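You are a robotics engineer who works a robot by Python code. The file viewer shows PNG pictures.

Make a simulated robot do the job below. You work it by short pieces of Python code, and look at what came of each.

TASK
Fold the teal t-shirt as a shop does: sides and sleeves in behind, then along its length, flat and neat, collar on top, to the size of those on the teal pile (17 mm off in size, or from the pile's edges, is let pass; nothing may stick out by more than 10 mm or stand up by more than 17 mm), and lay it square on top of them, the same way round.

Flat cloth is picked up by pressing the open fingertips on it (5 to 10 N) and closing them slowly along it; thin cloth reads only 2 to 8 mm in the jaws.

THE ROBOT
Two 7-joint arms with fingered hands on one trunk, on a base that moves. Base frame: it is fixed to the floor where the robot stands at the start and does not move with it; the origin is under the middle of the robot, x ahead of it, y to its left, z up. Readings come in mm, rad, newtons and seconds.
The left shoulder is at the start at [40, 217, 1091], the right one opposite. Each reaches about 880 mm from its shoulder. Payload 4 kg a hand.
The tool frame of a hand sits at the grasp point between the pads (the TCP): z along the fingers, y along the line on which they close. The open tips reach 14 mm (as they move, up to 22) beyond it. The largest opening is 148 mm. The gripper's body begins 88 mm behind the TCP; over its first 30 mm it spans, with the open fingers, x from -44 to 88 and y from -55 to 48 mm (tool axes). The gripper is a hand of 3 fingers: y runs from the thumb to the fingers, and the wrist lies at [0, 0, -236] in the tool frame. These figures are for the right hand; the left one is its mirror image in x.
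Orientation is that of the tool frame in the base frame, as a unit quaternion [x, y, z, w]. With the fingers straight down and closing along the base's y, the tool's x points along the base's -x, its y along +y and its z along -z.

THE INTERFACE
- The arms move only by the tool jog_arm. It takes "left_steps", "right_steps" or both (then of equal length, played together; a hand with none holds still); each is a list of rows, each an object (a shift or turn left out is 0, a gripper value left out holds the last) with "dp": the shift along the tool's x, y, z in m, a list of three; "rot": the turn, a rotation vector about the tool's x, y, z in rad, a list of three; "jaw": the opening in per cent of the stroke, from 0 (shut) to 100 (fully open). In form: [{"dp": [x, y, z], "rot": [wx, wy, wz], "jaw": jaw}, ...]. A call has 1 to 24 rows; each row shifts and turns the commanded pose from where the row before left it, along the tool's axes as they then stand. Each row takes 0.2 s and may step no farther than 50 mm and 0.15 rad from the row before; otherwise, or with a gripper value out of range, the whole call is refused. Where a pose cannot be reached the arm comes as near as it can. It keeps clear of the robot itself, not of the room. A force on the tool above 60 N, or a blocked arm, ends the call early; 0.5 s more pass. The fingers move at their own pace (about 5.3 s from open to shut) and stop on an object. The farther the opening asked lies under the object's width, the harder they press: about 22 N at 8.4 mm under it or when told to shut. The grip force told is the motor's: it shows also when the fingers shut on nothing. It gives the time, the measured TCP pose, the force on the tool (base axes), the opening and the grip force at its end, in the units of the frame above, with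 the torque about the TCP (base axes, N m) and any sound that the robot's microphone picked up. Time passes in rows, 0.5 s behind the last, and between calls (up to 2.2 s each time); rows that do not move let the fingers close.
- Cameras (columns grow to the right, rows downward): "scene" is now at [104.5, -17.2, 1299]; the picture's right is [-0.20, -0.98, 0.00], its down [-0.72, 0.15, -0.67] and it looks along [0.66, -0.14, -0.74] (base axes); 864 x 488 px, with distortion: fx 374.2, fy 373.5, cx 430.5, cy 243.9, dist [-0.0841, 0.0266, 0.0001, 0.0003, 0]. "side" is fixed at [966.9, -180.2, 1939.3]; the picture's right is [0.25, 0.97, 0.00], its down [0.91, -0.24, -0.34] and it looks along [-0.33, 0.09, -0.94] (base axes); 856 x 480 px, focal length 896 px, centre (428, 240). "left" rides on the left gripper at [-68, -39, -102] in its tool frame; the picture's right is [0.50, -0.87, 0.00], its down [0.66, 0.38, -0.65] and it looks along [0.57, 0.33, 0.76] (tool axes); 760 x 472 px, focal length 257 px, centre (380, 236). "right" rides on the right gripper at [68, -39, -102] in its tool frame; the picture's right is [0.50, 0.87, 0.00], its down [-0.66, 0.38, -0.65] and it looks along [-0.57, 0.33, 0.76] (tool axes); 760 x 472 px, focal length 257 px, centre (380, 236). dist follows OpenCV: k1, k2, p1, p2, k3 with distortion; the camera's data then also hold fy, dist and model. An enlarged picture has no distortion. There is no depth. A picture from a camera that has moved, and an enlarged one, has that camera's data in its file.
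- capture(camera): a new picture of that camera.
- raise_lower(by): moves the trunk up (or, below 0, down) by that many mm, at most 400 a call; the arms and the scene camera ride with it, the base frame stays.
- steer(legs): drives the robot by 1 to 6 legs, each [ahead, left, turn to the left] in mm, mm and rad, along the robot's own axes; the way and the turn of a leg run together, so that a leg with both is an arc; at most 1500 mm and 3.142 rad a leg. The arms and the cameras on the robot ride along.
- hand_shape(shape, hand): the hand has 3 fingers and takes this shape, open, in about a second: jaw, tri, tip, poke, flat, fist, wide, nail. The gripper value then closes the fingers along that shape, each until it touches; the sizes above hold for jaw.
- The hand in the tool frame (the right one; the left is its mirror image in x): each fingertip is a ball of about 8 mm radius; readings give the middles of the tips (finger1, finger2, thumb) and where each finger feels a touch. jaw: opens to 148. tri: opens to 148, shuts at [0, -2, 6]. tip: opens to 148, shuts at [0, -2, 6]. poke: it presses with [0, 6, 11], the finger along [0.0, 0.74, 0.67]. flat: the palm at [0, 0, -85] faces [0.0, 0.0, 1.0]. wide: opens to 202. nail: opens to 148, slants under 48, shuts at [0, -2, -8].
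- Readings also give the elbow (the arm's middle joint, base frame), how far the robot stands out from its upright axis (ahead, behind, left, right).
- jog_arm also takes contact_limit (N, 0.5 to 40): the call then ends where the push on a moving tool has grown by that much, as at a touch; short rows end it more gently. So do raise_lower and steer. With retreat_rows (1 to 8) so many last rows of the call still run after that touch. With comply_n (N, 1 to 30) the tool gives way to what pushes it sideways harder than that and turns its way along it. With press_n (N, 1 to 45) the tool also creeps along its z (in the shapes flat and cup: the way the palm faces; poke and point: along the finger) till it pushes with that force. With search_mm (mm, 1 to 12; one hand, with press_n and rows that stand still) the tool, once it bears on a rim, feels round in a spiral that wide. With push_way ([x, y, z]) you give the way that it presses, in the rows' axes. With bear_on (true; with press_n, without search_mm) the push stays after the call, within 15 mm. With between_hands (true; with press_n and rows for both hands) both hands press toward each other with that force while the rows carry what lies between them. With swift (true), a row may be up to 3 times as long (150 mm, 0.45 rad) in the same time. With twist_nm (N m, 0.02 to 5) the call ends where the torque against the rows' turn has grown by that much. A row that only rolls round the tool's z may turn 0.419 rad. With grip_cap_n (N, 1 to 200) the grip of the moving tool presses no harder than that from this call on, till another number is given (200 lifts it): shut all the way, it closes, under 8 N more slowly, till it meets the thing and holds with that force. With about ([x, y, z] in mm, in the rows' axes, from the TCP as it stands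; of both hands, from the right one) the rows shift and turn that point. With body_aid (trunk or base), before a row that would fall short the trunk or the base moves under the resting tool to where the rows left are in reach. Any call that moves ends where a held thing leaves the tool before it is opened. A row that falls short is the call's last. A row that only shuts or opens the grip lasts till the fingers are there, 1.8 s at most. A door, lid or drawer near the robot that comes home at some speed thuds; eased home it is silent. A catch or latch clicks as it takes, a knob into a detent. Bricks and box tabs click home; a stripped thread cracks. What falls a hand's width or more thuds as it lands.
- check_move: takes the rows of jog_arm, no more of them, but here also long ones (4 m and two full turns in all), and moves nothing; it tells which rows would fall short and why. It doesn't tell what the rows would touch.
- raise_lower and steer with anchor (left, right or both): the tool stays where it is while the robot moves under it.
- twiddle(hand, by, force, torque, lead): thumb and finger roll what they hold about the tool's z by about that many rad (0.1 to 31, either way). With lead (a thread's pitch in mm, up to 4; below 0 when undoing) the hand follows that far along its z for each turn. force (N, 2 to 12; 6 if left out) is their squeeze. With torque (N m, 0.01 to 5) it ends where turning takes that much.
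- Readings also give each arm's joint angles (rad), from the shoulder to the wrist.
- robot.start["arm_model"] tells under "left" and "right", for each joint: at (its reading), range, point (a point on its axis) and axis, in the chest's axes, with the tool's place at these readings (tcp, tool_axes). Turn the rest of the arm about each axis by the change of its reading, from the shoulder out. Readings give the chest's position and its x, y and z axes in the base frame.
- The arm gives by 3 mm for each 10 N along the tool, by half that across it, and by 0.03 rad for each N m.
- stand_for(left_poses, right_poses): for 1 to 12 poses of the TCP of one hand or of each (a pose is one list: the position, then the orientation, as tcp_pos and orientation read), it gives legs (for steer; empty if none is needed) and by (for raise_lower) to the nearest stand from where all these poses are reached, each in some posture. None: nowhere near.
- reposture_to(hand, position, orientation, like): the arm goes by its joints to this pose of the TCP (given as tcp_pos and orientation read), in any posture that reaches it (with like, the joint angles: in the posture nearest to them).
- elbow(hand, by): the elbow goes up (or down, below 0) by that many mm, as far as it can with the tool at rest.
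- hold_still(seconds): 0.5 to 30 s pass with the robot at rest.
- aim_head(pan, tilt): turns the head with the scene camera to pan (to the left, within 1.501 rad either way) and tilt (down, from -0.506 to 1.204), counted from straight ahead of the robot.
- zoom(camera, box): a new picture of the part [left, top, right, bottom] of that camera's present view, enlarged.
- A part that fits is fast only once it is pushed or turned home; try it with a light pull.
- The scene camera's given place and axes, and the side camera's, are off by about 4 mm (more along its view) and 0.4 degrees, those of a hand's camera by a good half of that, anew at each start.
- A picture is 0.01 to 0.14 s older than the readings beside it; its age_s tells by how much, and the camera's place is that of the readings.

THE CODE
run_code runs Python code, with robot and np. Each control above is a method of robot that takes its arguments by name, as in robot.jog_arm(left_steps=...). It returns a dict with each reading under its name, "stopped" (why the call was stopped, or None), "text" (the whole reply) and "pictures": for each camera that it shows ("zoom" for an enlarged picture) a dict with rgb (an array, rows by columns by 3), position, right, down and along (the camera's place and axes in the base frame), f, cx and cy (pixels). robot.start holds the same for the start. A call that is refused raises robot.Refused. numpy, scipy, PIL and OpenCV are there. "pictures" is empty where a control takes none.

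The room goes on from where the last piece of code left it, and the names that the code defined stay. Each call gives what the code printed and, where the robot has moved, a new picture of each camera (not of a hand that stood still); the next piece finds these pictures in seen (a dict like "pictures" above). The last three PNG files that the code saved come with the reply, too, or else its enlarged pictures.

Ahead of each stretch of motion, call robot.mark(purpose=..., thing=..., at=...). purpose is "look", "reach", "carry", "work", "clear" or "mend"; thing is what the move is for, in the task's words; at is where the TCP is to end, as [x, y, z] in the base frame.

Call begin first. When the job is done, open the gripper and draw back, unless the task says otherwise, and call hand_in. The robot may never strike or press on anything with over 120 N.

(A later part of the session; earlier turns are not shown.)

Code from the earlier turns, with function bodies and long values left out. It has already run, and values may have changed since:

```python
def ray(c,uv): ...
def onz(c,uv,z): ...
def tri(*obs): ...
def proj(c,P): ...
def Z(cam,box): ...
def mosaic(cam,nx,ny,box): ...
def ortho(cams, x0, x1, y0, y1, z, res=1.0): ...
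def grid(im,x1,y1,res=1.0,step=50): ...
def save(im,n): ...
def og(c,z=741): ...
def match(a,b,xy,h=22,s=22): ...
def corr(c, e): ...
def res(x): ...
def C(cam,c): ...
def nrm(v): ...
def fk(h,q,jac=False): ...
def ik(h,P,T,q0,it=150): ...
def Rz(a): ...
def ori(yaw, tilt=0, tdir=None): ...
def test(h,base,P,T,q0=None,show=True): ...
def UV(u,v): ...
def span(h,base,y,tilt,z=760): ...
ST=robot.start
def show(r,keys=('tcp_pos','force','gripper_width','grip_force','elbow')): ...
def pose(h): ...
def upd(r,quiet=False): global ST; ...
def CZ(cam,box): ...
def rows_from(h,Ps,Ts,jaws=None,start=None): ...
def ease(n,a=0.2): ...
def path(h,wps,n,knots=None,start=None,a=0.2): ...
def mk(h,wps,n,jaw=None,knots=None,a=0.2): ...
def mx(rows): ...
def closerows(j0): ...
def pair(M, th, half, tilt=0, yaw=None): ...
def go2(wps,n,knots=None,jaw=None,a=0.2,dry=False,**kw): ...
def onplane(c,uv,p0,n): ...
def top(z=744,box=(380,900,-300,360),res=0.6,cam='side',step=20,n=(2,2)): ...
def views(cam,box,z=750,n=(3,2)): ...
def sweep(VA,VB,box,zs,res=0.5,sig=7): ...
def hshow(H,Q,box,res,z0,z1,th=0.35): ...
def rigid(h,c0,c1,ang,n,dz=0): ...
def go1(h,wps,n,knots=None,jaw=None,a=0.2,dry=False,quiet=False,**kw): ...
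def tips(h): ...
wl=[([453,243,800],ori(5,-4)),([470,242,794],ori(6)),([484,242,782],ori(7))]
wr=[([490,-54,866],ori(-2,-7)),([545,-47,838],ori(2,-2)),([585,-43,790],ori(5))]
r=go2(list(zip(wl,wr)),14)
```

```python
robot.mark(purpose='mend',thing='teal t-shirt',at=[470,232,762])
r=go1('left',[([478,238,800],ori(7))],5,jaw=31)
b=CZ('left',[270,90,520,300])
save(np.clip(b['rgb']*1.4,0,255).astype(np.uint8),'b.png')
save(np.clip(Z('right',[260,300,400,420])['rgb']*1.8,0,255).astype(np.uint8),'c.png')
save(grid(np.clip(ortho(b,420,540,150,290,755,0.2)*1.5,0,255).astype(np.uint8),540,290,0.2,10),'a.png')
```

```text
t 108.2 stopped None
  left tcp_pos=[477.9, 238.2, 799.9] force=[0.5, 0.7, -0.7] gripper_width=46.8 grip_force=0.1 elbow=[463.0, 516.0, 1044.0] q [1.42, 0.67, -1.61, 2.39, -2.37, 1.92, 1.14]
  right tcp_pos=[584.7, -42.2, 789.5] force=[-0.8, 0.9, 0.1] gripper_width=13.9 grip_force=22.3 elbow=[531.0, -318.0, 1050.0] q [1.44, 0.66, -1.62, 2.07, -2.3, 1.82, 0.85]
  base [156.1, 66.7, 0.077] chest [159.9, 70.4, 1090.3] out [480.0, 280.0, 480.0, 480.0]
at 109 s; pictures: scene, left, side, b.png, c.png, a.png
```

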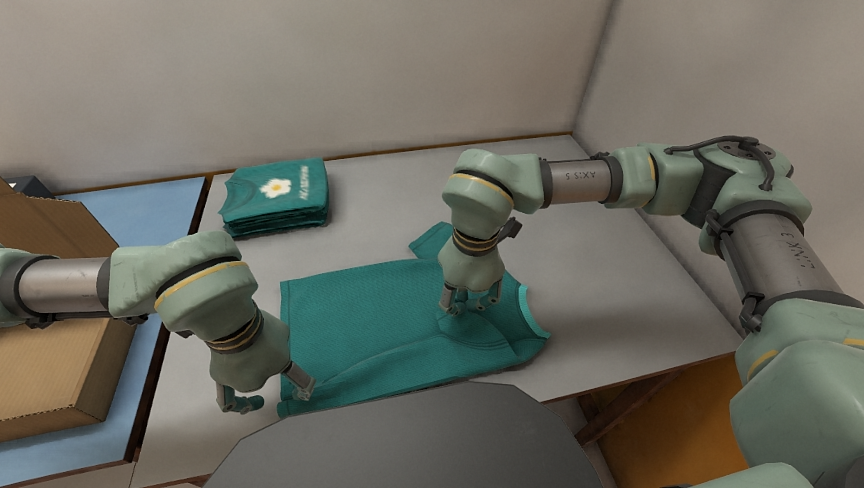

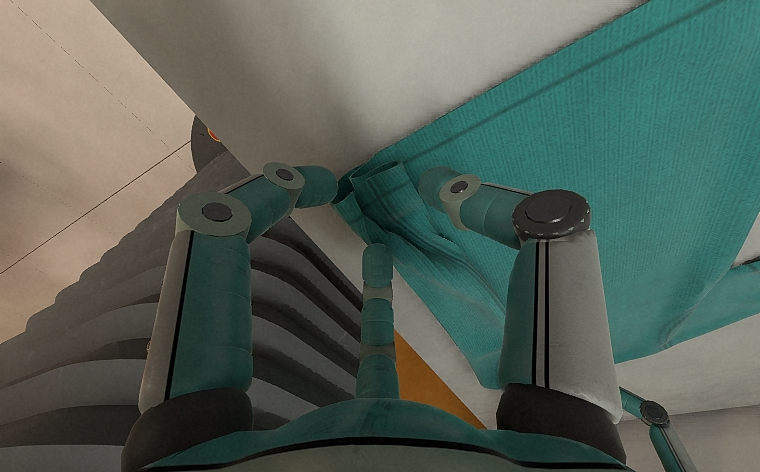

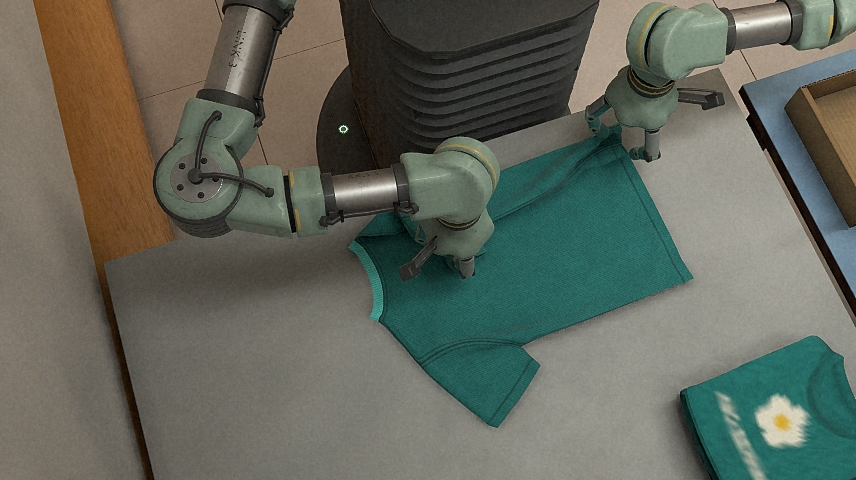

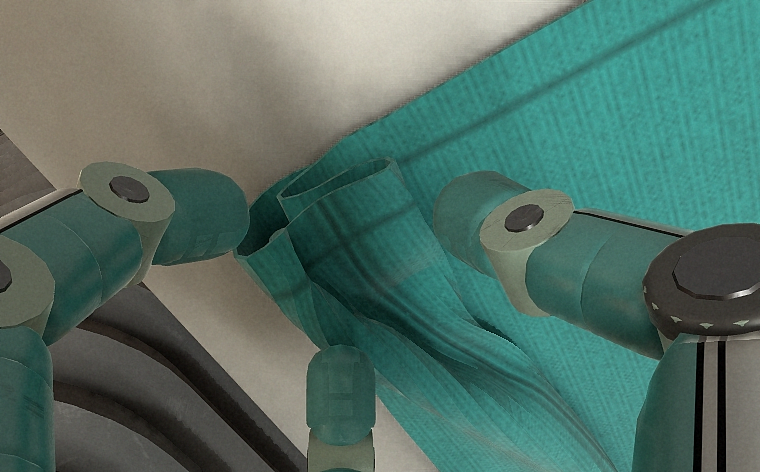

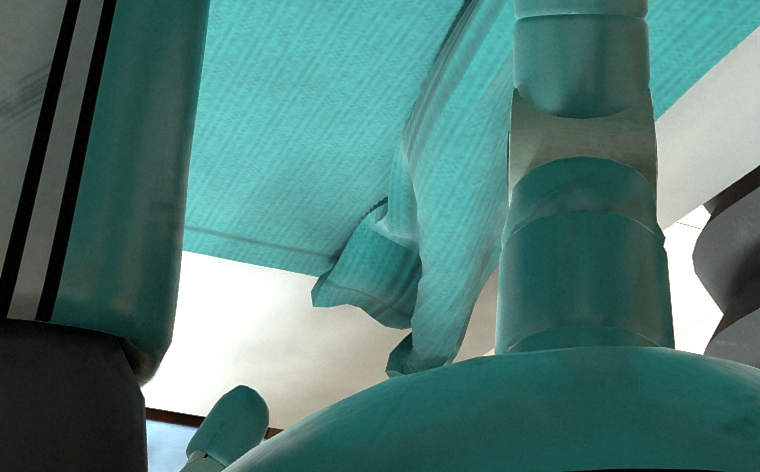

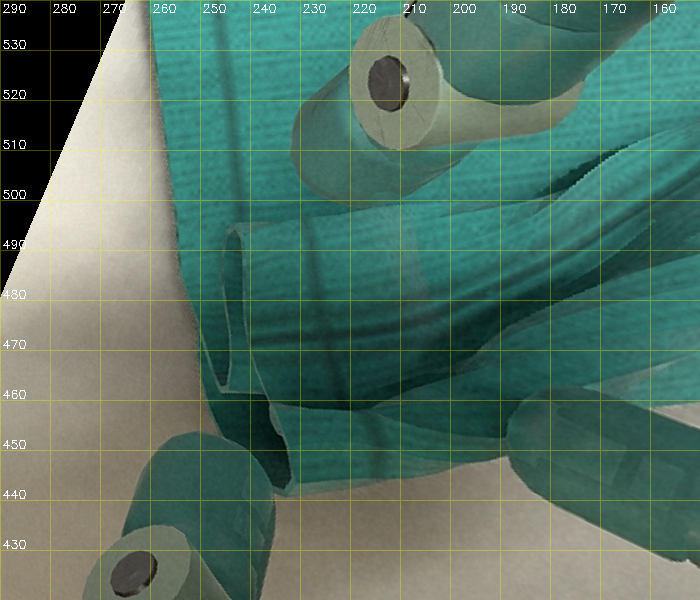

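```python
r=go1('left',[([479,229,778],ori(7)),([479,228,760],ori(7))],6,jaw=26,quiet=True)
print(tips('left'))
cr=closerows(26)+[{'dp':[0,0,0],'jaw':0.0}]*2
r=upd(robot.jog_arm(left_steps=cr))
print(r['left_fingertips'])
save(np.clip(Z('left',[270,110,500,290])['rgb']*1.4,0,255).astype(np.uint8),'b.png')
save(np.clip(Z('right',[260,300,400,420])['rgb']*1.8,0,255).astype(np.uint8),'c.png')
```

```text
[[462.4, 249.4, 755.0], [466.7, 202.9, 754.0], [504.8, 231.2, 755.1]]
t 113.9 stopped None
  left tcp_pos=[479.3, 227.4, 760.0] force=[0.5, 0.4, 0.7] gripper_width=17.1 grip_force=21.8 elbow=[464.0, 506.0, 1015.0] q [1.33, 0.64, -1.66, 2.34, -2.46, 1.86, 1.16]
  right tcp_pos=[584.8, -42.3, 789.5] force=[-0.6, 1.1, 0.4] gripper_width=13.9 grip_force=22.3 elbow=[531.0, -318.0, 1050.0] q [1.44, 0.66, -1.62, 2.07, -2.3, 1.82, 0.85]
  base [156.1, 66.7, 0.077] chest [160.0, 70.2, 1090.3] out [480.0, 280.0, 480.0, 480.0]
[[-7.7, 4.6, 2.4], [8.7, 4.1, 2.4], [0.4, -9.4, 3.2]]
at 114 s; pictures: scene, left, side, b.png, c.png
```

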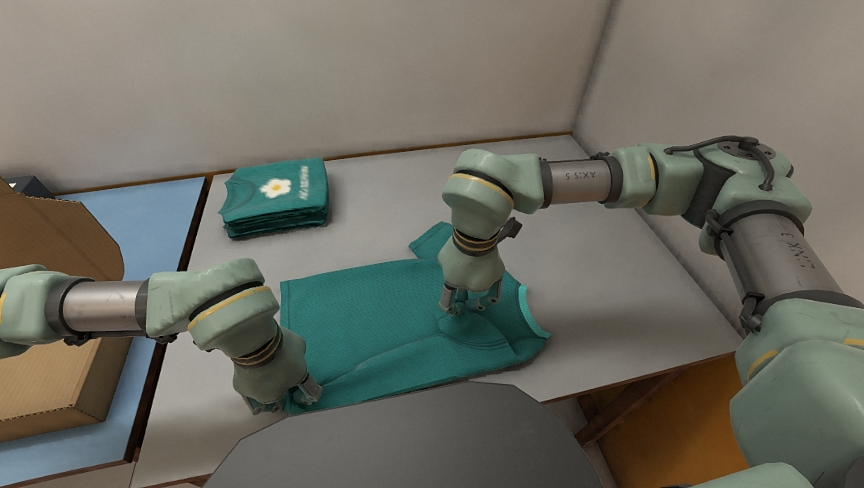

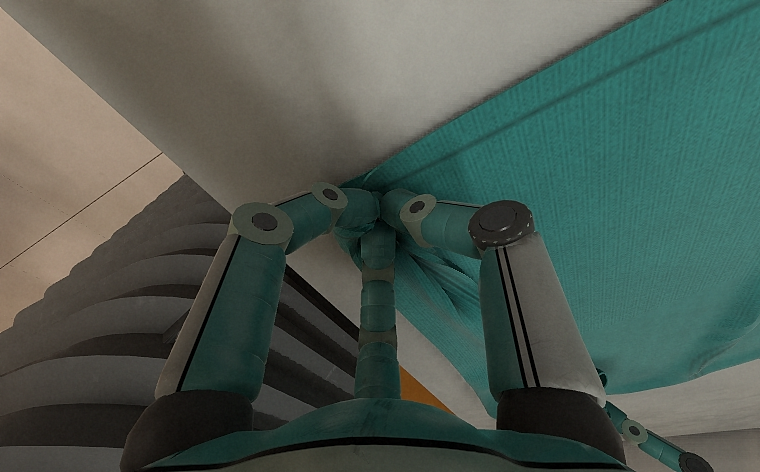

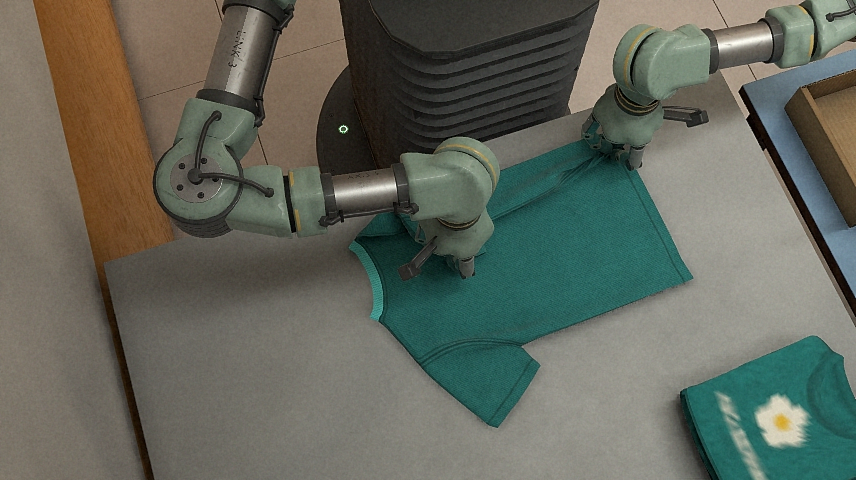

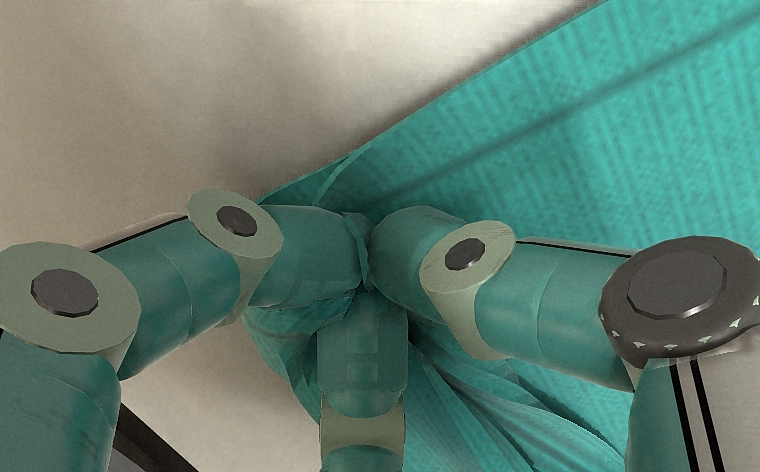

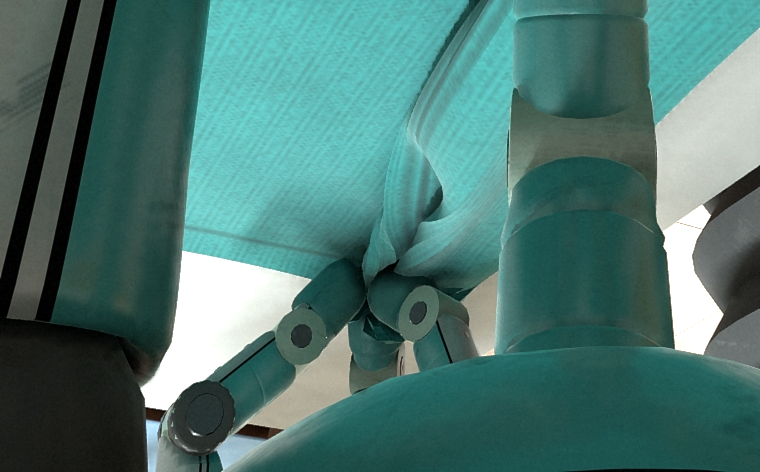

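```python
robot.mark(purpose='mend',thing='teal t-shirt',at=[378,-68,768])
r=upd(robot.steer(legs=[[-90,0,0]],anchor='both'))
wl=[([466,229,782],ori(7)),([448,228,788],ori(7)),([428,226,778],ori(7,-4)),([412,225,764],ori(7,-8))]
wr=[([545,-47,836],ori(3)),([480,-56,862],ori(3,-3)),([415,-64,825],ori(5,-10)),([376,-69,768],ori(7,-20))]
r=go2(list(zip(wl,wr)),20)
if r:
    save(top(box=(330,880,-220,320),res=0.6),'a.png')
```

```text
t 116.8 stopped None
  left tcp_pos=[479.9, 228.1, 759.3] force=[0.1, -0.2, 0.4] gripper_width=16.7 grip_force=22.2 elbow=[384.0, 491.0, 1029.0] q [1.38, 0.61, -1.63, 2.02, -2.35, 1.79, 0.91]
  right tcp_pos=[586.5, -41.5, 789.0] force=[-0.4, 0.3, -0.8] gripper_width=13.9 grip_force=22.0 elbow=[459.0, -292.0, 1058.0] q [1.48, 0.56, -1.63, 1.7, -2.22, 1.77, 0.59]
  base [66.6, 61.9, 0.081] chest [71.7, 63.3, 1090.3] out [570.0, 280.0, 460.0, 450.0]
t 121.4 stopped None
  left tcp_pos=[411.4, 225.1, 764.2] force=[0.4, 0.4, 0.0] gripper_width=16.7 grip_force=21.8 elbow=[375.0, 500.0, 1021.0] q [1.35, 0.64, -1.61, 2.15, -2.27, 1.85, 0.98]
  right tcp_pos=[375.7, -69.1, 768.2] force=[0.0, 1.5, -1.0] gripper_width=13.9 grip_force=21.8 elbow=[429.0, -337.0, 1018.0] q [1.33, 0.7, -1.63, 2.2, -2.1, 1.87, 0.86]
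  base [66.8, 61.9, 0.081] chest [70.8, 63.1, 1090.3] out [450.0, 280.0, 470.0, 490.0]
at 122 s; pictures: scene, right, left, side, a.png
```

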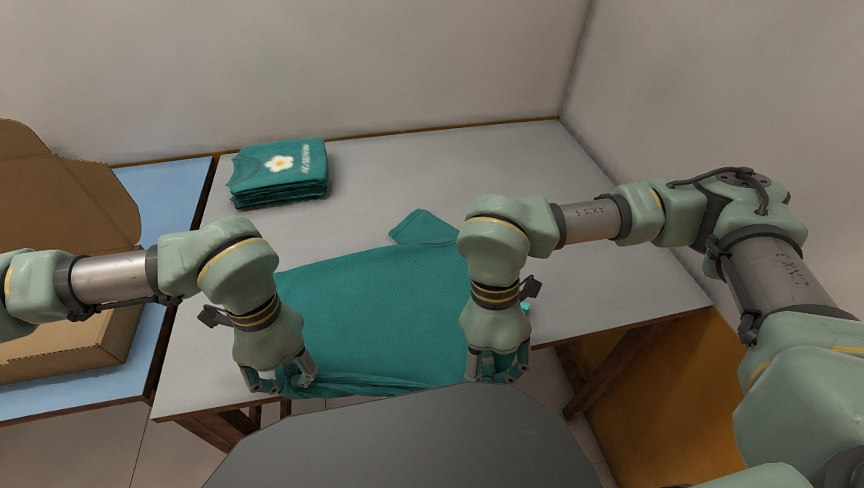

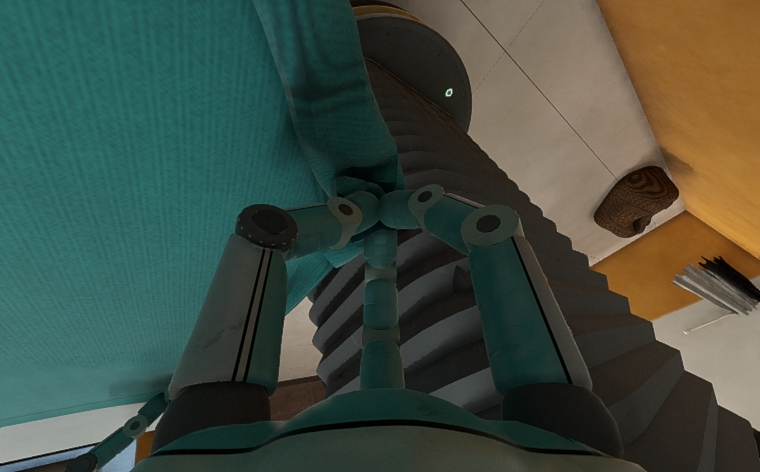

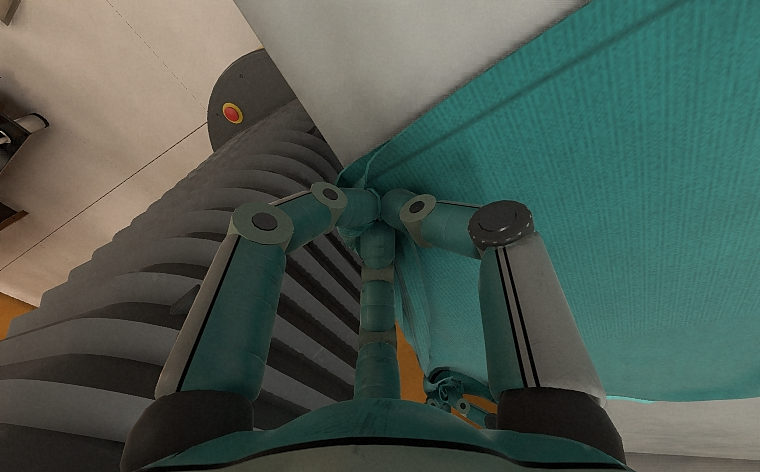

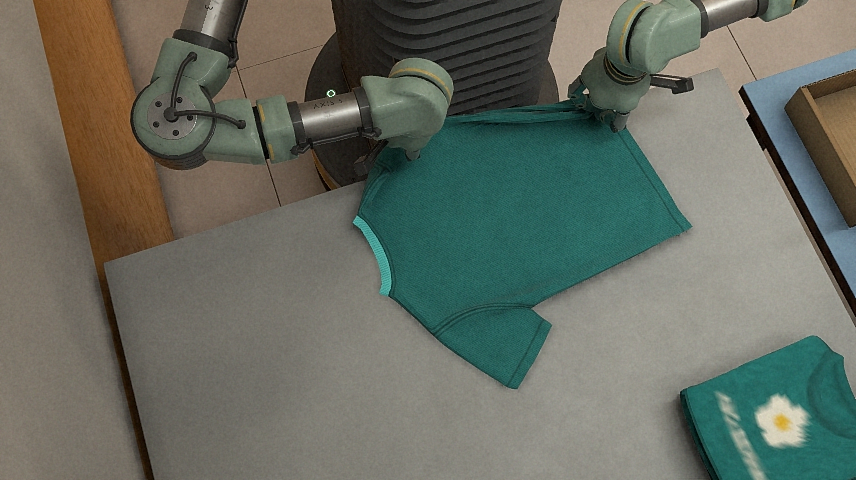

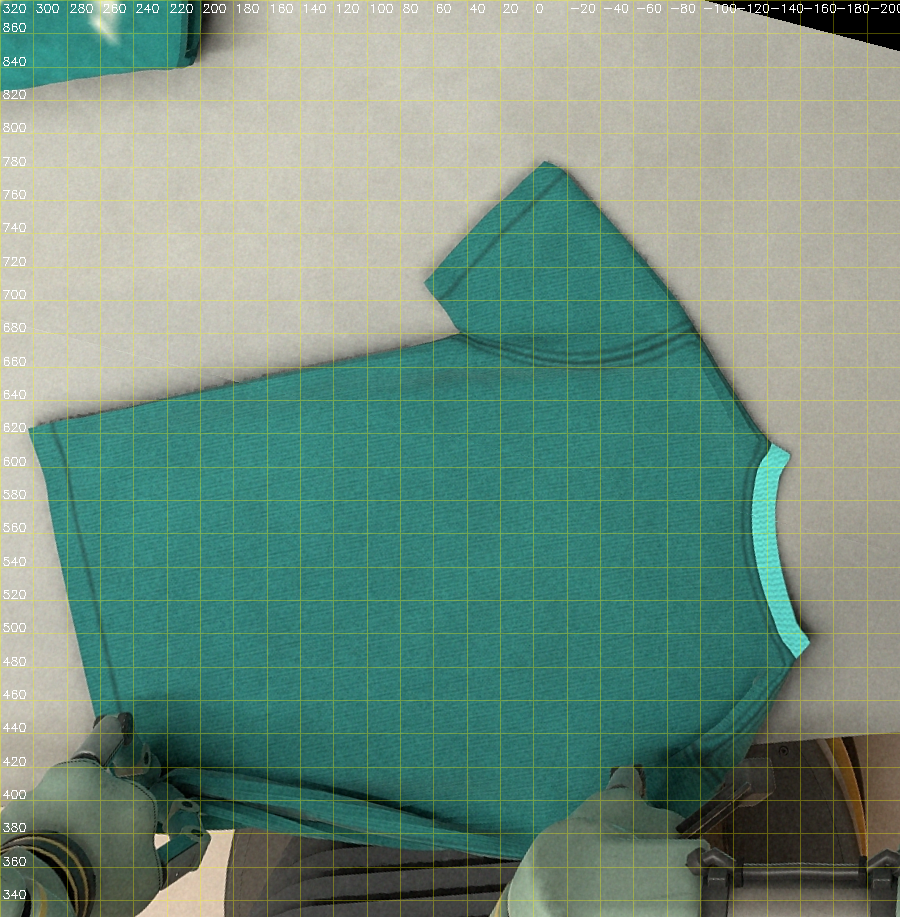

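```python
robot.mark(purpose='mend',thing='teal t-shirt',at=[596,272,756])
r=upd(robot.jog_arm(left_steps=[{'dp':[0,0,0],'jaw':31.0}]),True)
Tl=ori(12.7)
cF=np.array([623,303.]);ev2=np.array([0.9755,0.22]);eu2=np.array([0.22,-0.9755])
pc_=cF-33*ev2+24*eu2;print(pc_)
r=go1('left',[([418,226,800],ori(8,-5)),([500,250,825],ori(10)),([*(pc_-[10,2]),800],Tl),([*pc_,775],Tl)],13)
save(top(box=(330,880,-220,340),res=0.6),'a.png')
```

```text
[596.1 272.3]
t 126.4 stopped None
  left tcp_pos=[596.1, 271.4, 774.9] force=[0.4, 0.5, 0.1] gripper_width=48.4 grip_force=0.0 elbow=[399.0, 473.0, 1048.0] q [1.44, 0.55, -1.61, 1.54, -2.22, 1.74, 0.59]
  right tcp_pos=[375.5, -69.3, 768.4] force=[-0.3, 1.2, -1.2] gripper_width=13.9 grip_force=21.8 elbow=[429.0, -338.0, 1018.0] q [1.33, 0.7, -1.63, 2.2, -2.1, 1.87, 0.87]
  base [66.8, 61.9, 0.081] chest [71.2, 63.2, 1090.3] out [620.0, 280.0, 450.0, 490.0]
at 126 s; pictures: scene, left, side, a.png
```

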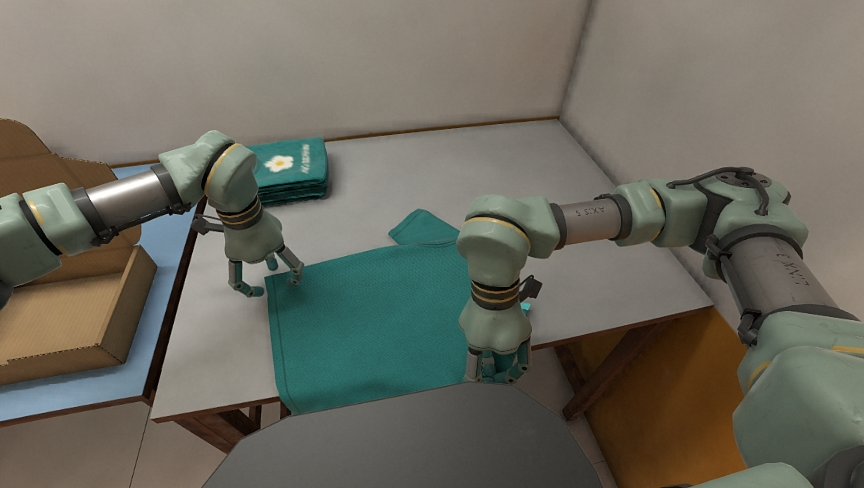

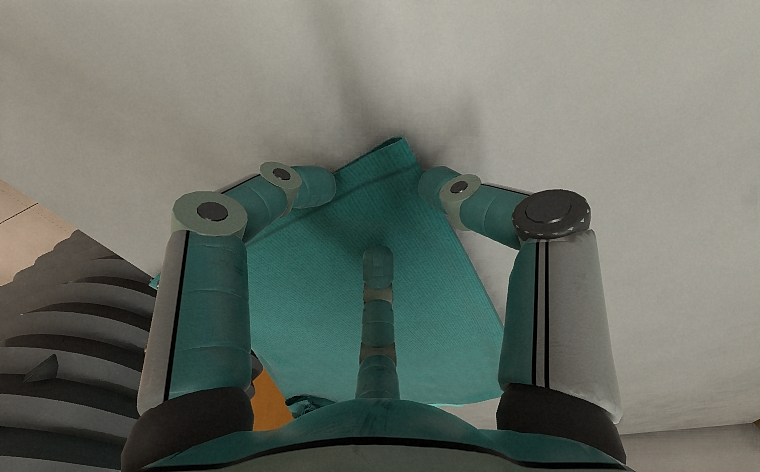

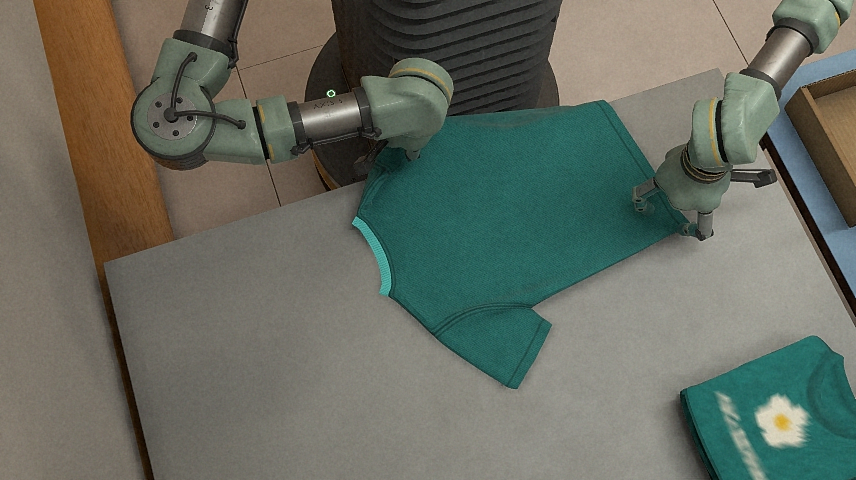

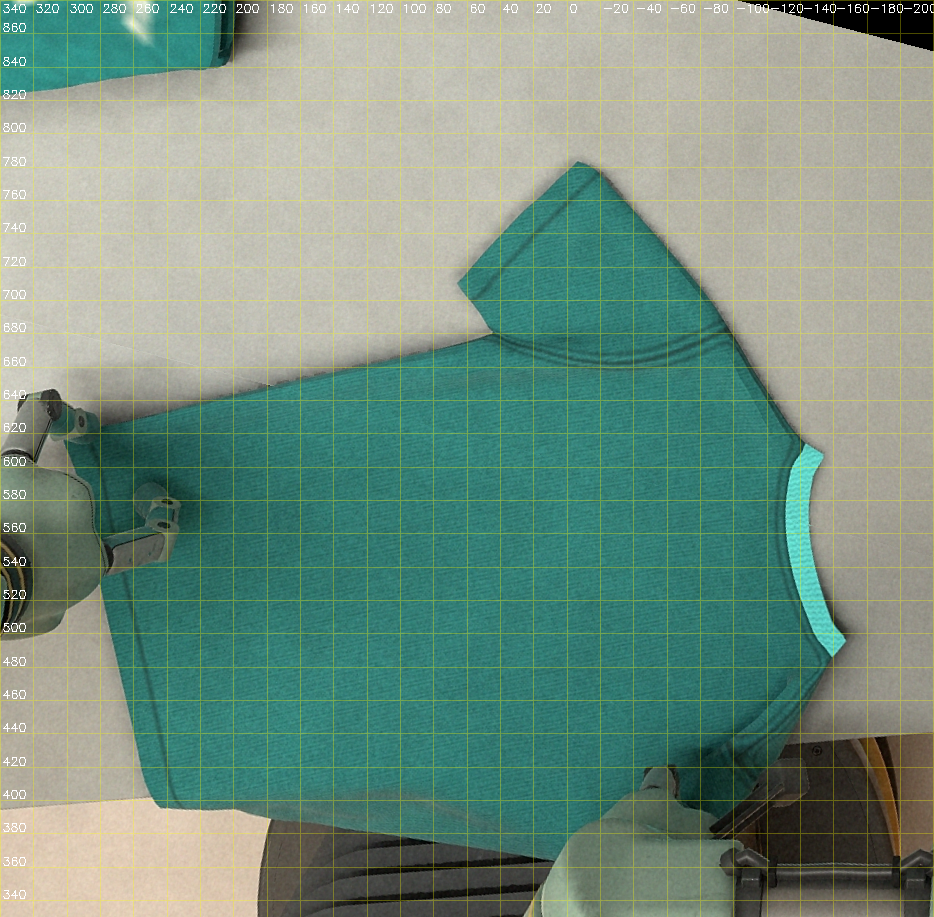

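```python
robot.mark(purpose='reach',thing='teal t-shirt',at=[593,270,756])
def pinch(hs,j0=31,n=7,pre=5):
    st=[{'dp':[0,0,0]}]*pre
    cr=closerows(j0)+[{'dp':[0,0,0],'jaw':0.0}]
    r=upd(robot.jog_arm(**{h+'_steps':st+cr for h in hs},press_n=n))
    for h in hs: print(h,r[h+'_fingertips'])
    return r
r=go1('left',[([593,270,759],Tl)],4,quiet=True)
r=pinch(['left'])
save(np.clip(Z('left',[270,110,500,290])['rgb']*1.4,0,255).astype(np.uint8),'b.png')
```

```text
t 131.8 stopped None
  left tcp_pos=[593.9, 269.5, 752.2] force=[0.8, -0.3, 6.6] gripper_width=18.3 grip_force=22.1 elbow=[400.0, 468.0, 1035.0] q [1.4, 0.54, -1.62, 1.52, -2.24, 1.72, 0.62]
  right tcp_pos=[375.5, -69.5, 768.4] force=[-0.2, 1.9, -0.4] gripper_width=13.9 grip_force=21.9 elbow=[429.0, -338.0, 1018.0] q [1.33, 0.7, -1.63, 2.2, -2.1, 1.87, 0.86]
  base [66.8, 61.9, 0.081] chest [70.6, 62.8, 1090.3] out [600.0, 280.0, 450.0, 490.0]
left [[-8.2, 2.7, 1.3], [8.1, 4.6, 2.2], [-0.4, -9.9, 2.9]]
at 132 s; pictures: scene, left, side, b.png
```

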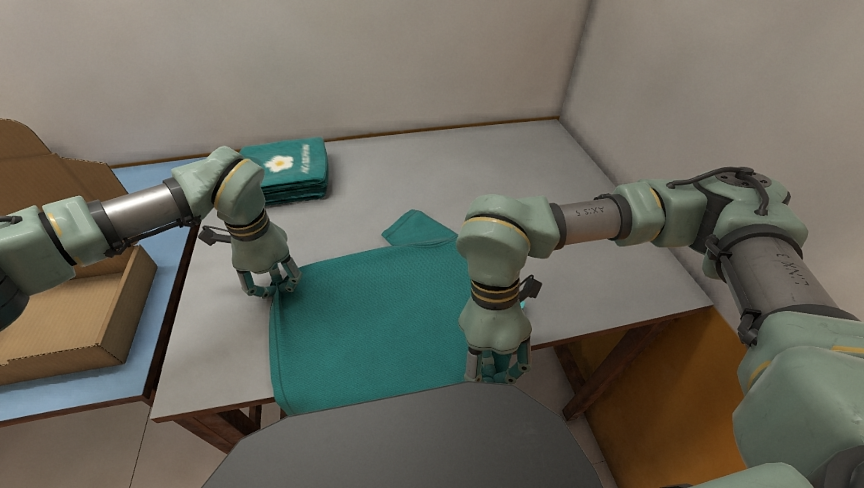

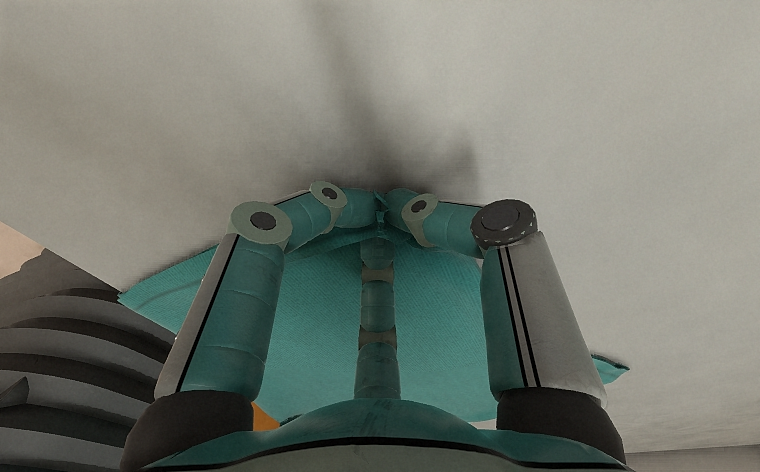

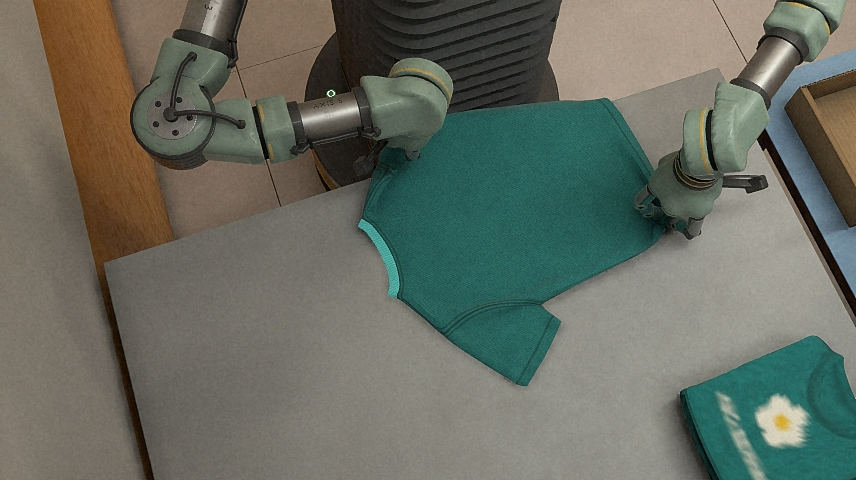

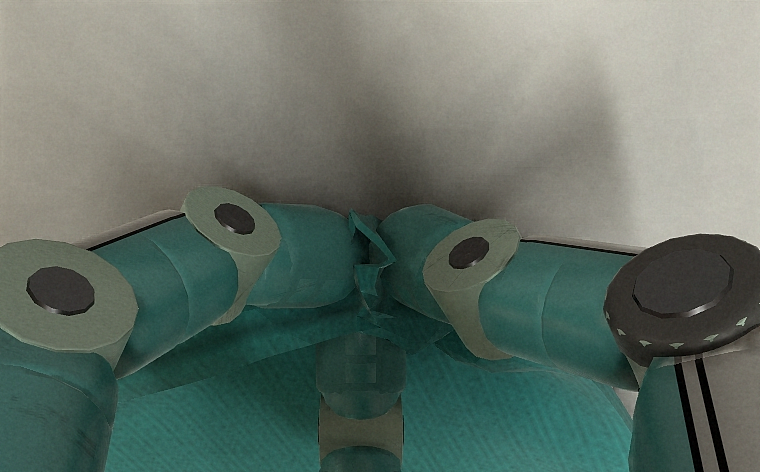

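```python
robot.mark(purpose='reach',thing='teal t-shirt',at=[745,5,756])
r=upd(robot.jog_arm(right_steps=[{'dp':[0,0,0],'jaw':31.0}]),True)
r=go1('right',[([385,-69,805],ori(7,-14)),([500,-70,850],ori(8,0)),([570,-75,850],ori(8,0))],10)
save(top(box=(330,880,-220,340),res=0.6),'a.png')
```

```text
t 136.1 stopped None
  left tcp_pos=[593.8, 269.4, 752.2] force=[0.5, -0.3, 6.7] gripper_width=18.3 grip_force=21.5 elbow=[399.0, 468.0, 1035.0] q [1.4, 0.54, -1.62, 1.52, -2.24, 1.72, 0.62]
  right tcp_pos=[570.1, -74.6, 849.6] force=[0.0, 0.2, -1.2] gripper_width=45.9 grip_force=0.1 elbow=[445.0, -325.0, 1098.0] q [1.6, 0.66, -1.62, 1.81, -2.15, 1.86, 0.49]
  base [66.8, 61.9, 0.081] chest [70.9, 62.9, 1090.3] out [600.0, 280.0, 450.0, 480.0]
at 136 s; pictures: scene, right, side, a.png
```

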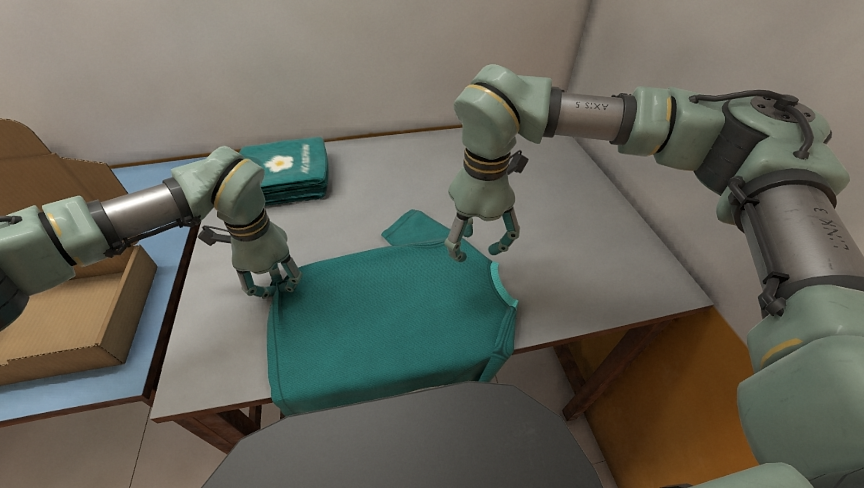

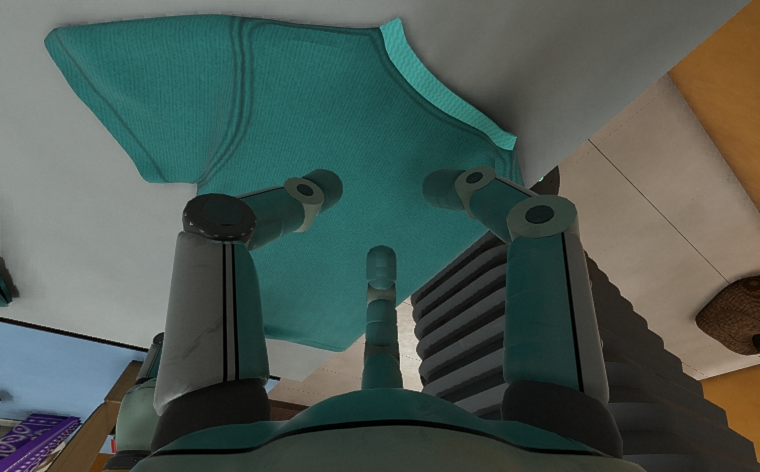

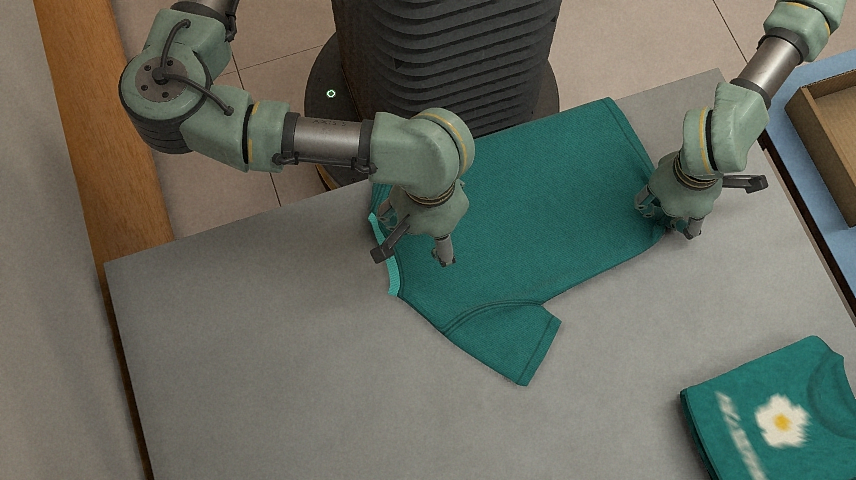

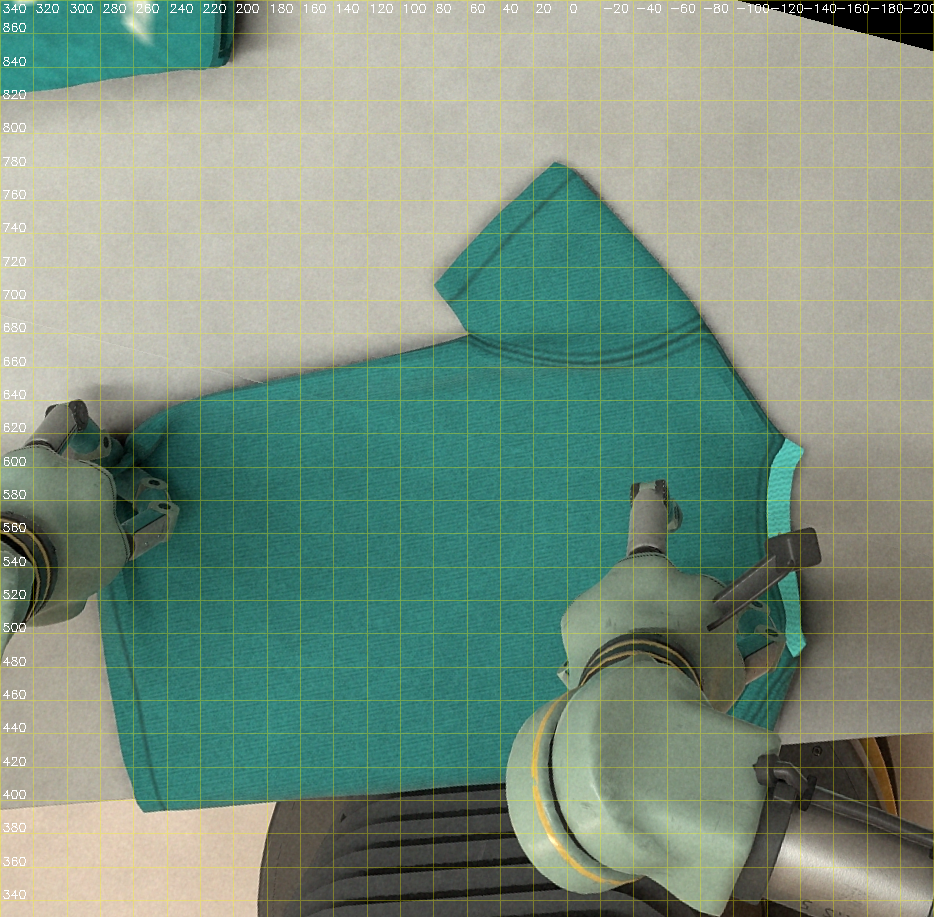

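```python
robot.mark(purpose='mend',thing='teal t-shirt',at=[684,276,765])
r=upd(robot.jog_arm(left_steps=[{'dp':[0,0,-0.007]},{'dp':[0,0,-0.007]}]),True)
r=upd(robot.steer(legs=[[90,0,0]]))
save(top(box=(380,880,-220,340),res=0.6),'a.png')
```

```text
t 139.1 stopped None
  left tcp_pos=[681.3, 278.7, 762.5] force=[0.1, 0.7, -0.3] gripper_width=18.3 grip_force=22.2 elbow=[488.0, 478.0, 1042.0] q [1.42, 0.55, -1.62, 1.53, -2.23, 1.74, 0.61]
  right tcp_pos=[658.8, -66.3, 849.9] force=[0.0, 0.8, -0.7] gripper_width=45.9 grip_force=0.2 elbow=[534.0, -318.0, 1098.0] q [1.6, 0.66, -1.62, 1.81, -2.15, 1.86, 0.5]
  base [153.7, 70.0, 0.082] chest [160.1, 70.3, 1090.3] out [600.0, 280.0, 450.0, 480.0]
at 139 s; pictures: scene, right, left, side, a.png
```

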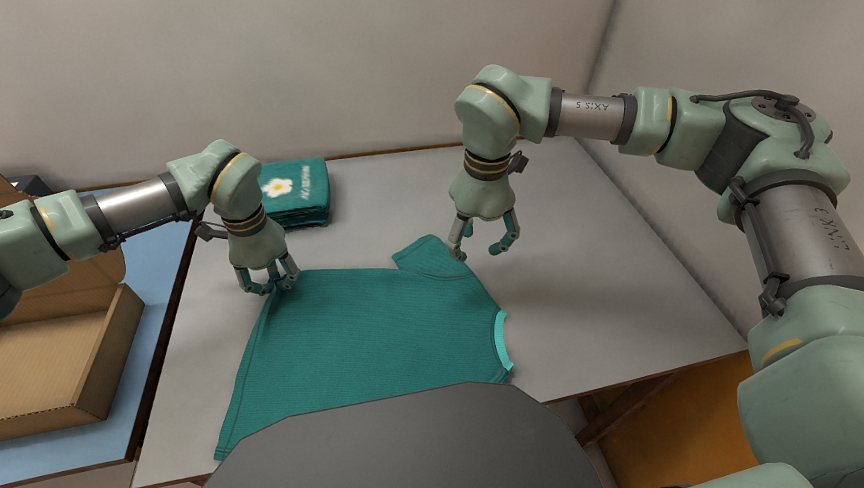

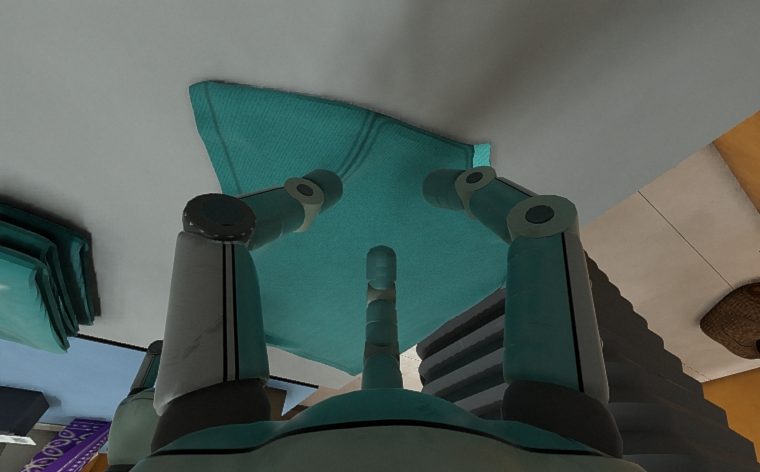

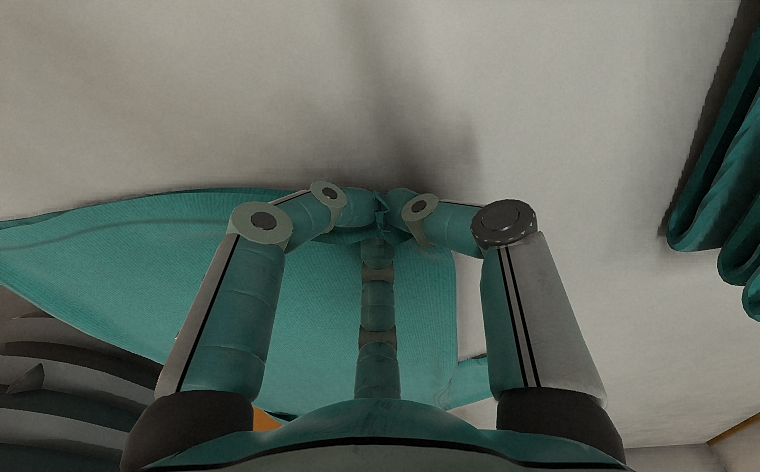

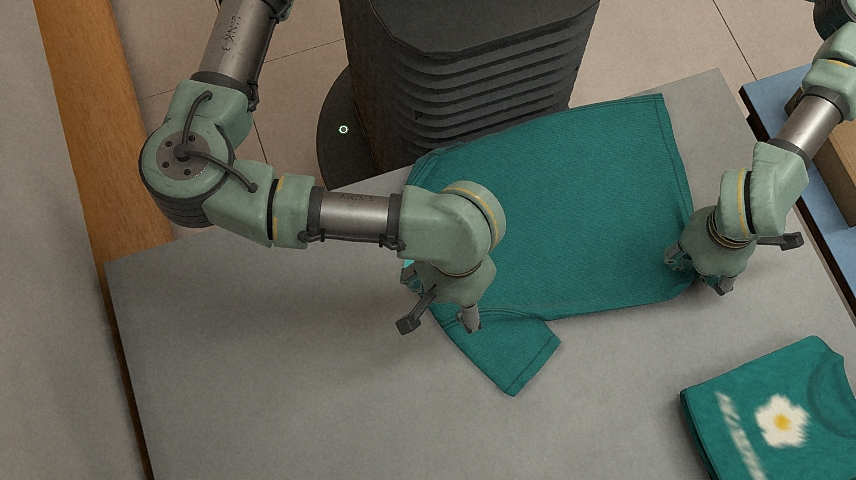

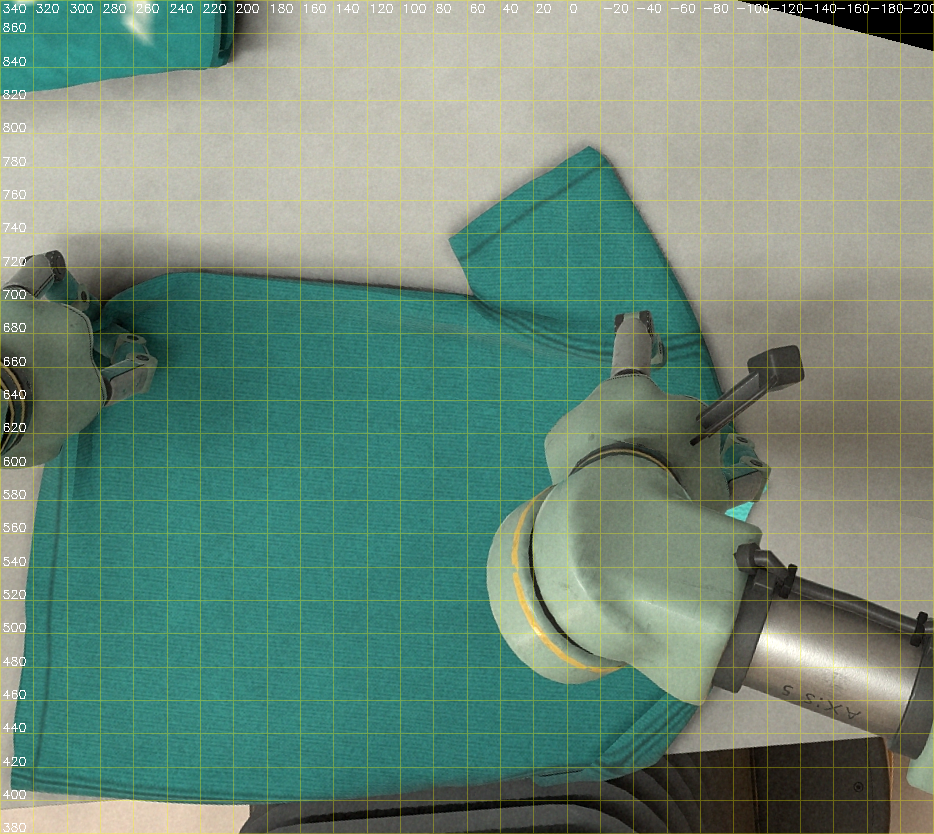

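```python
robot.mark(purpose='reach',thing='teal t-shirt',at=[755,-11,756])
Tr=ori(-12)
r=go1('right',[([745,-16,795],Tr),([754.5,-11,759.5],Tr)],9,quiet=True)
print(tips('right'))
r=pinch(['right'])
save(np.clip(Z('right',[250,110,510,290])['rgb']*1.6,0,255).astype(np.uint8),'b.png')
```

```text
[[734.4, -34.4, 753.4], [746.4, 19.7, 752.9], [785.5, -17.1, 753.1]]
t 146.6 stopped None
  left tcp_pos=[681.7, 279.1, 762.2] force=[0.1, 0.0, -0.3] gripper_width=18.3 grip_force=21.8 elbow=[488.0, 478.0, 1041.0] q [1.42, 0.54, -1.62, 1.53, -2.23, 1.74, 0.61]
  right tcp_pos=[755.4, -10.0, 752.4] force=[0.7, 0.7, 6.4] gripper_width=17.1 grip_force=22.0 elbow=[566.0, -218.0, 1034.0] q [1.41, 0.37, -1.61, 1.23, -2.21, 1.71, 0.65]
  base [153.6, 70.0, 0.082] chest [160.1, 70.8, 1090.3] out [650.0, 280.0, 450.0, 390.0]
right [[7.6, 3.9, 2.2], [-8.1, 4.0, 1.6], [0.5, -11.4, 3.6]]
at 147 s; pictures: scene, right, side, b.png
```

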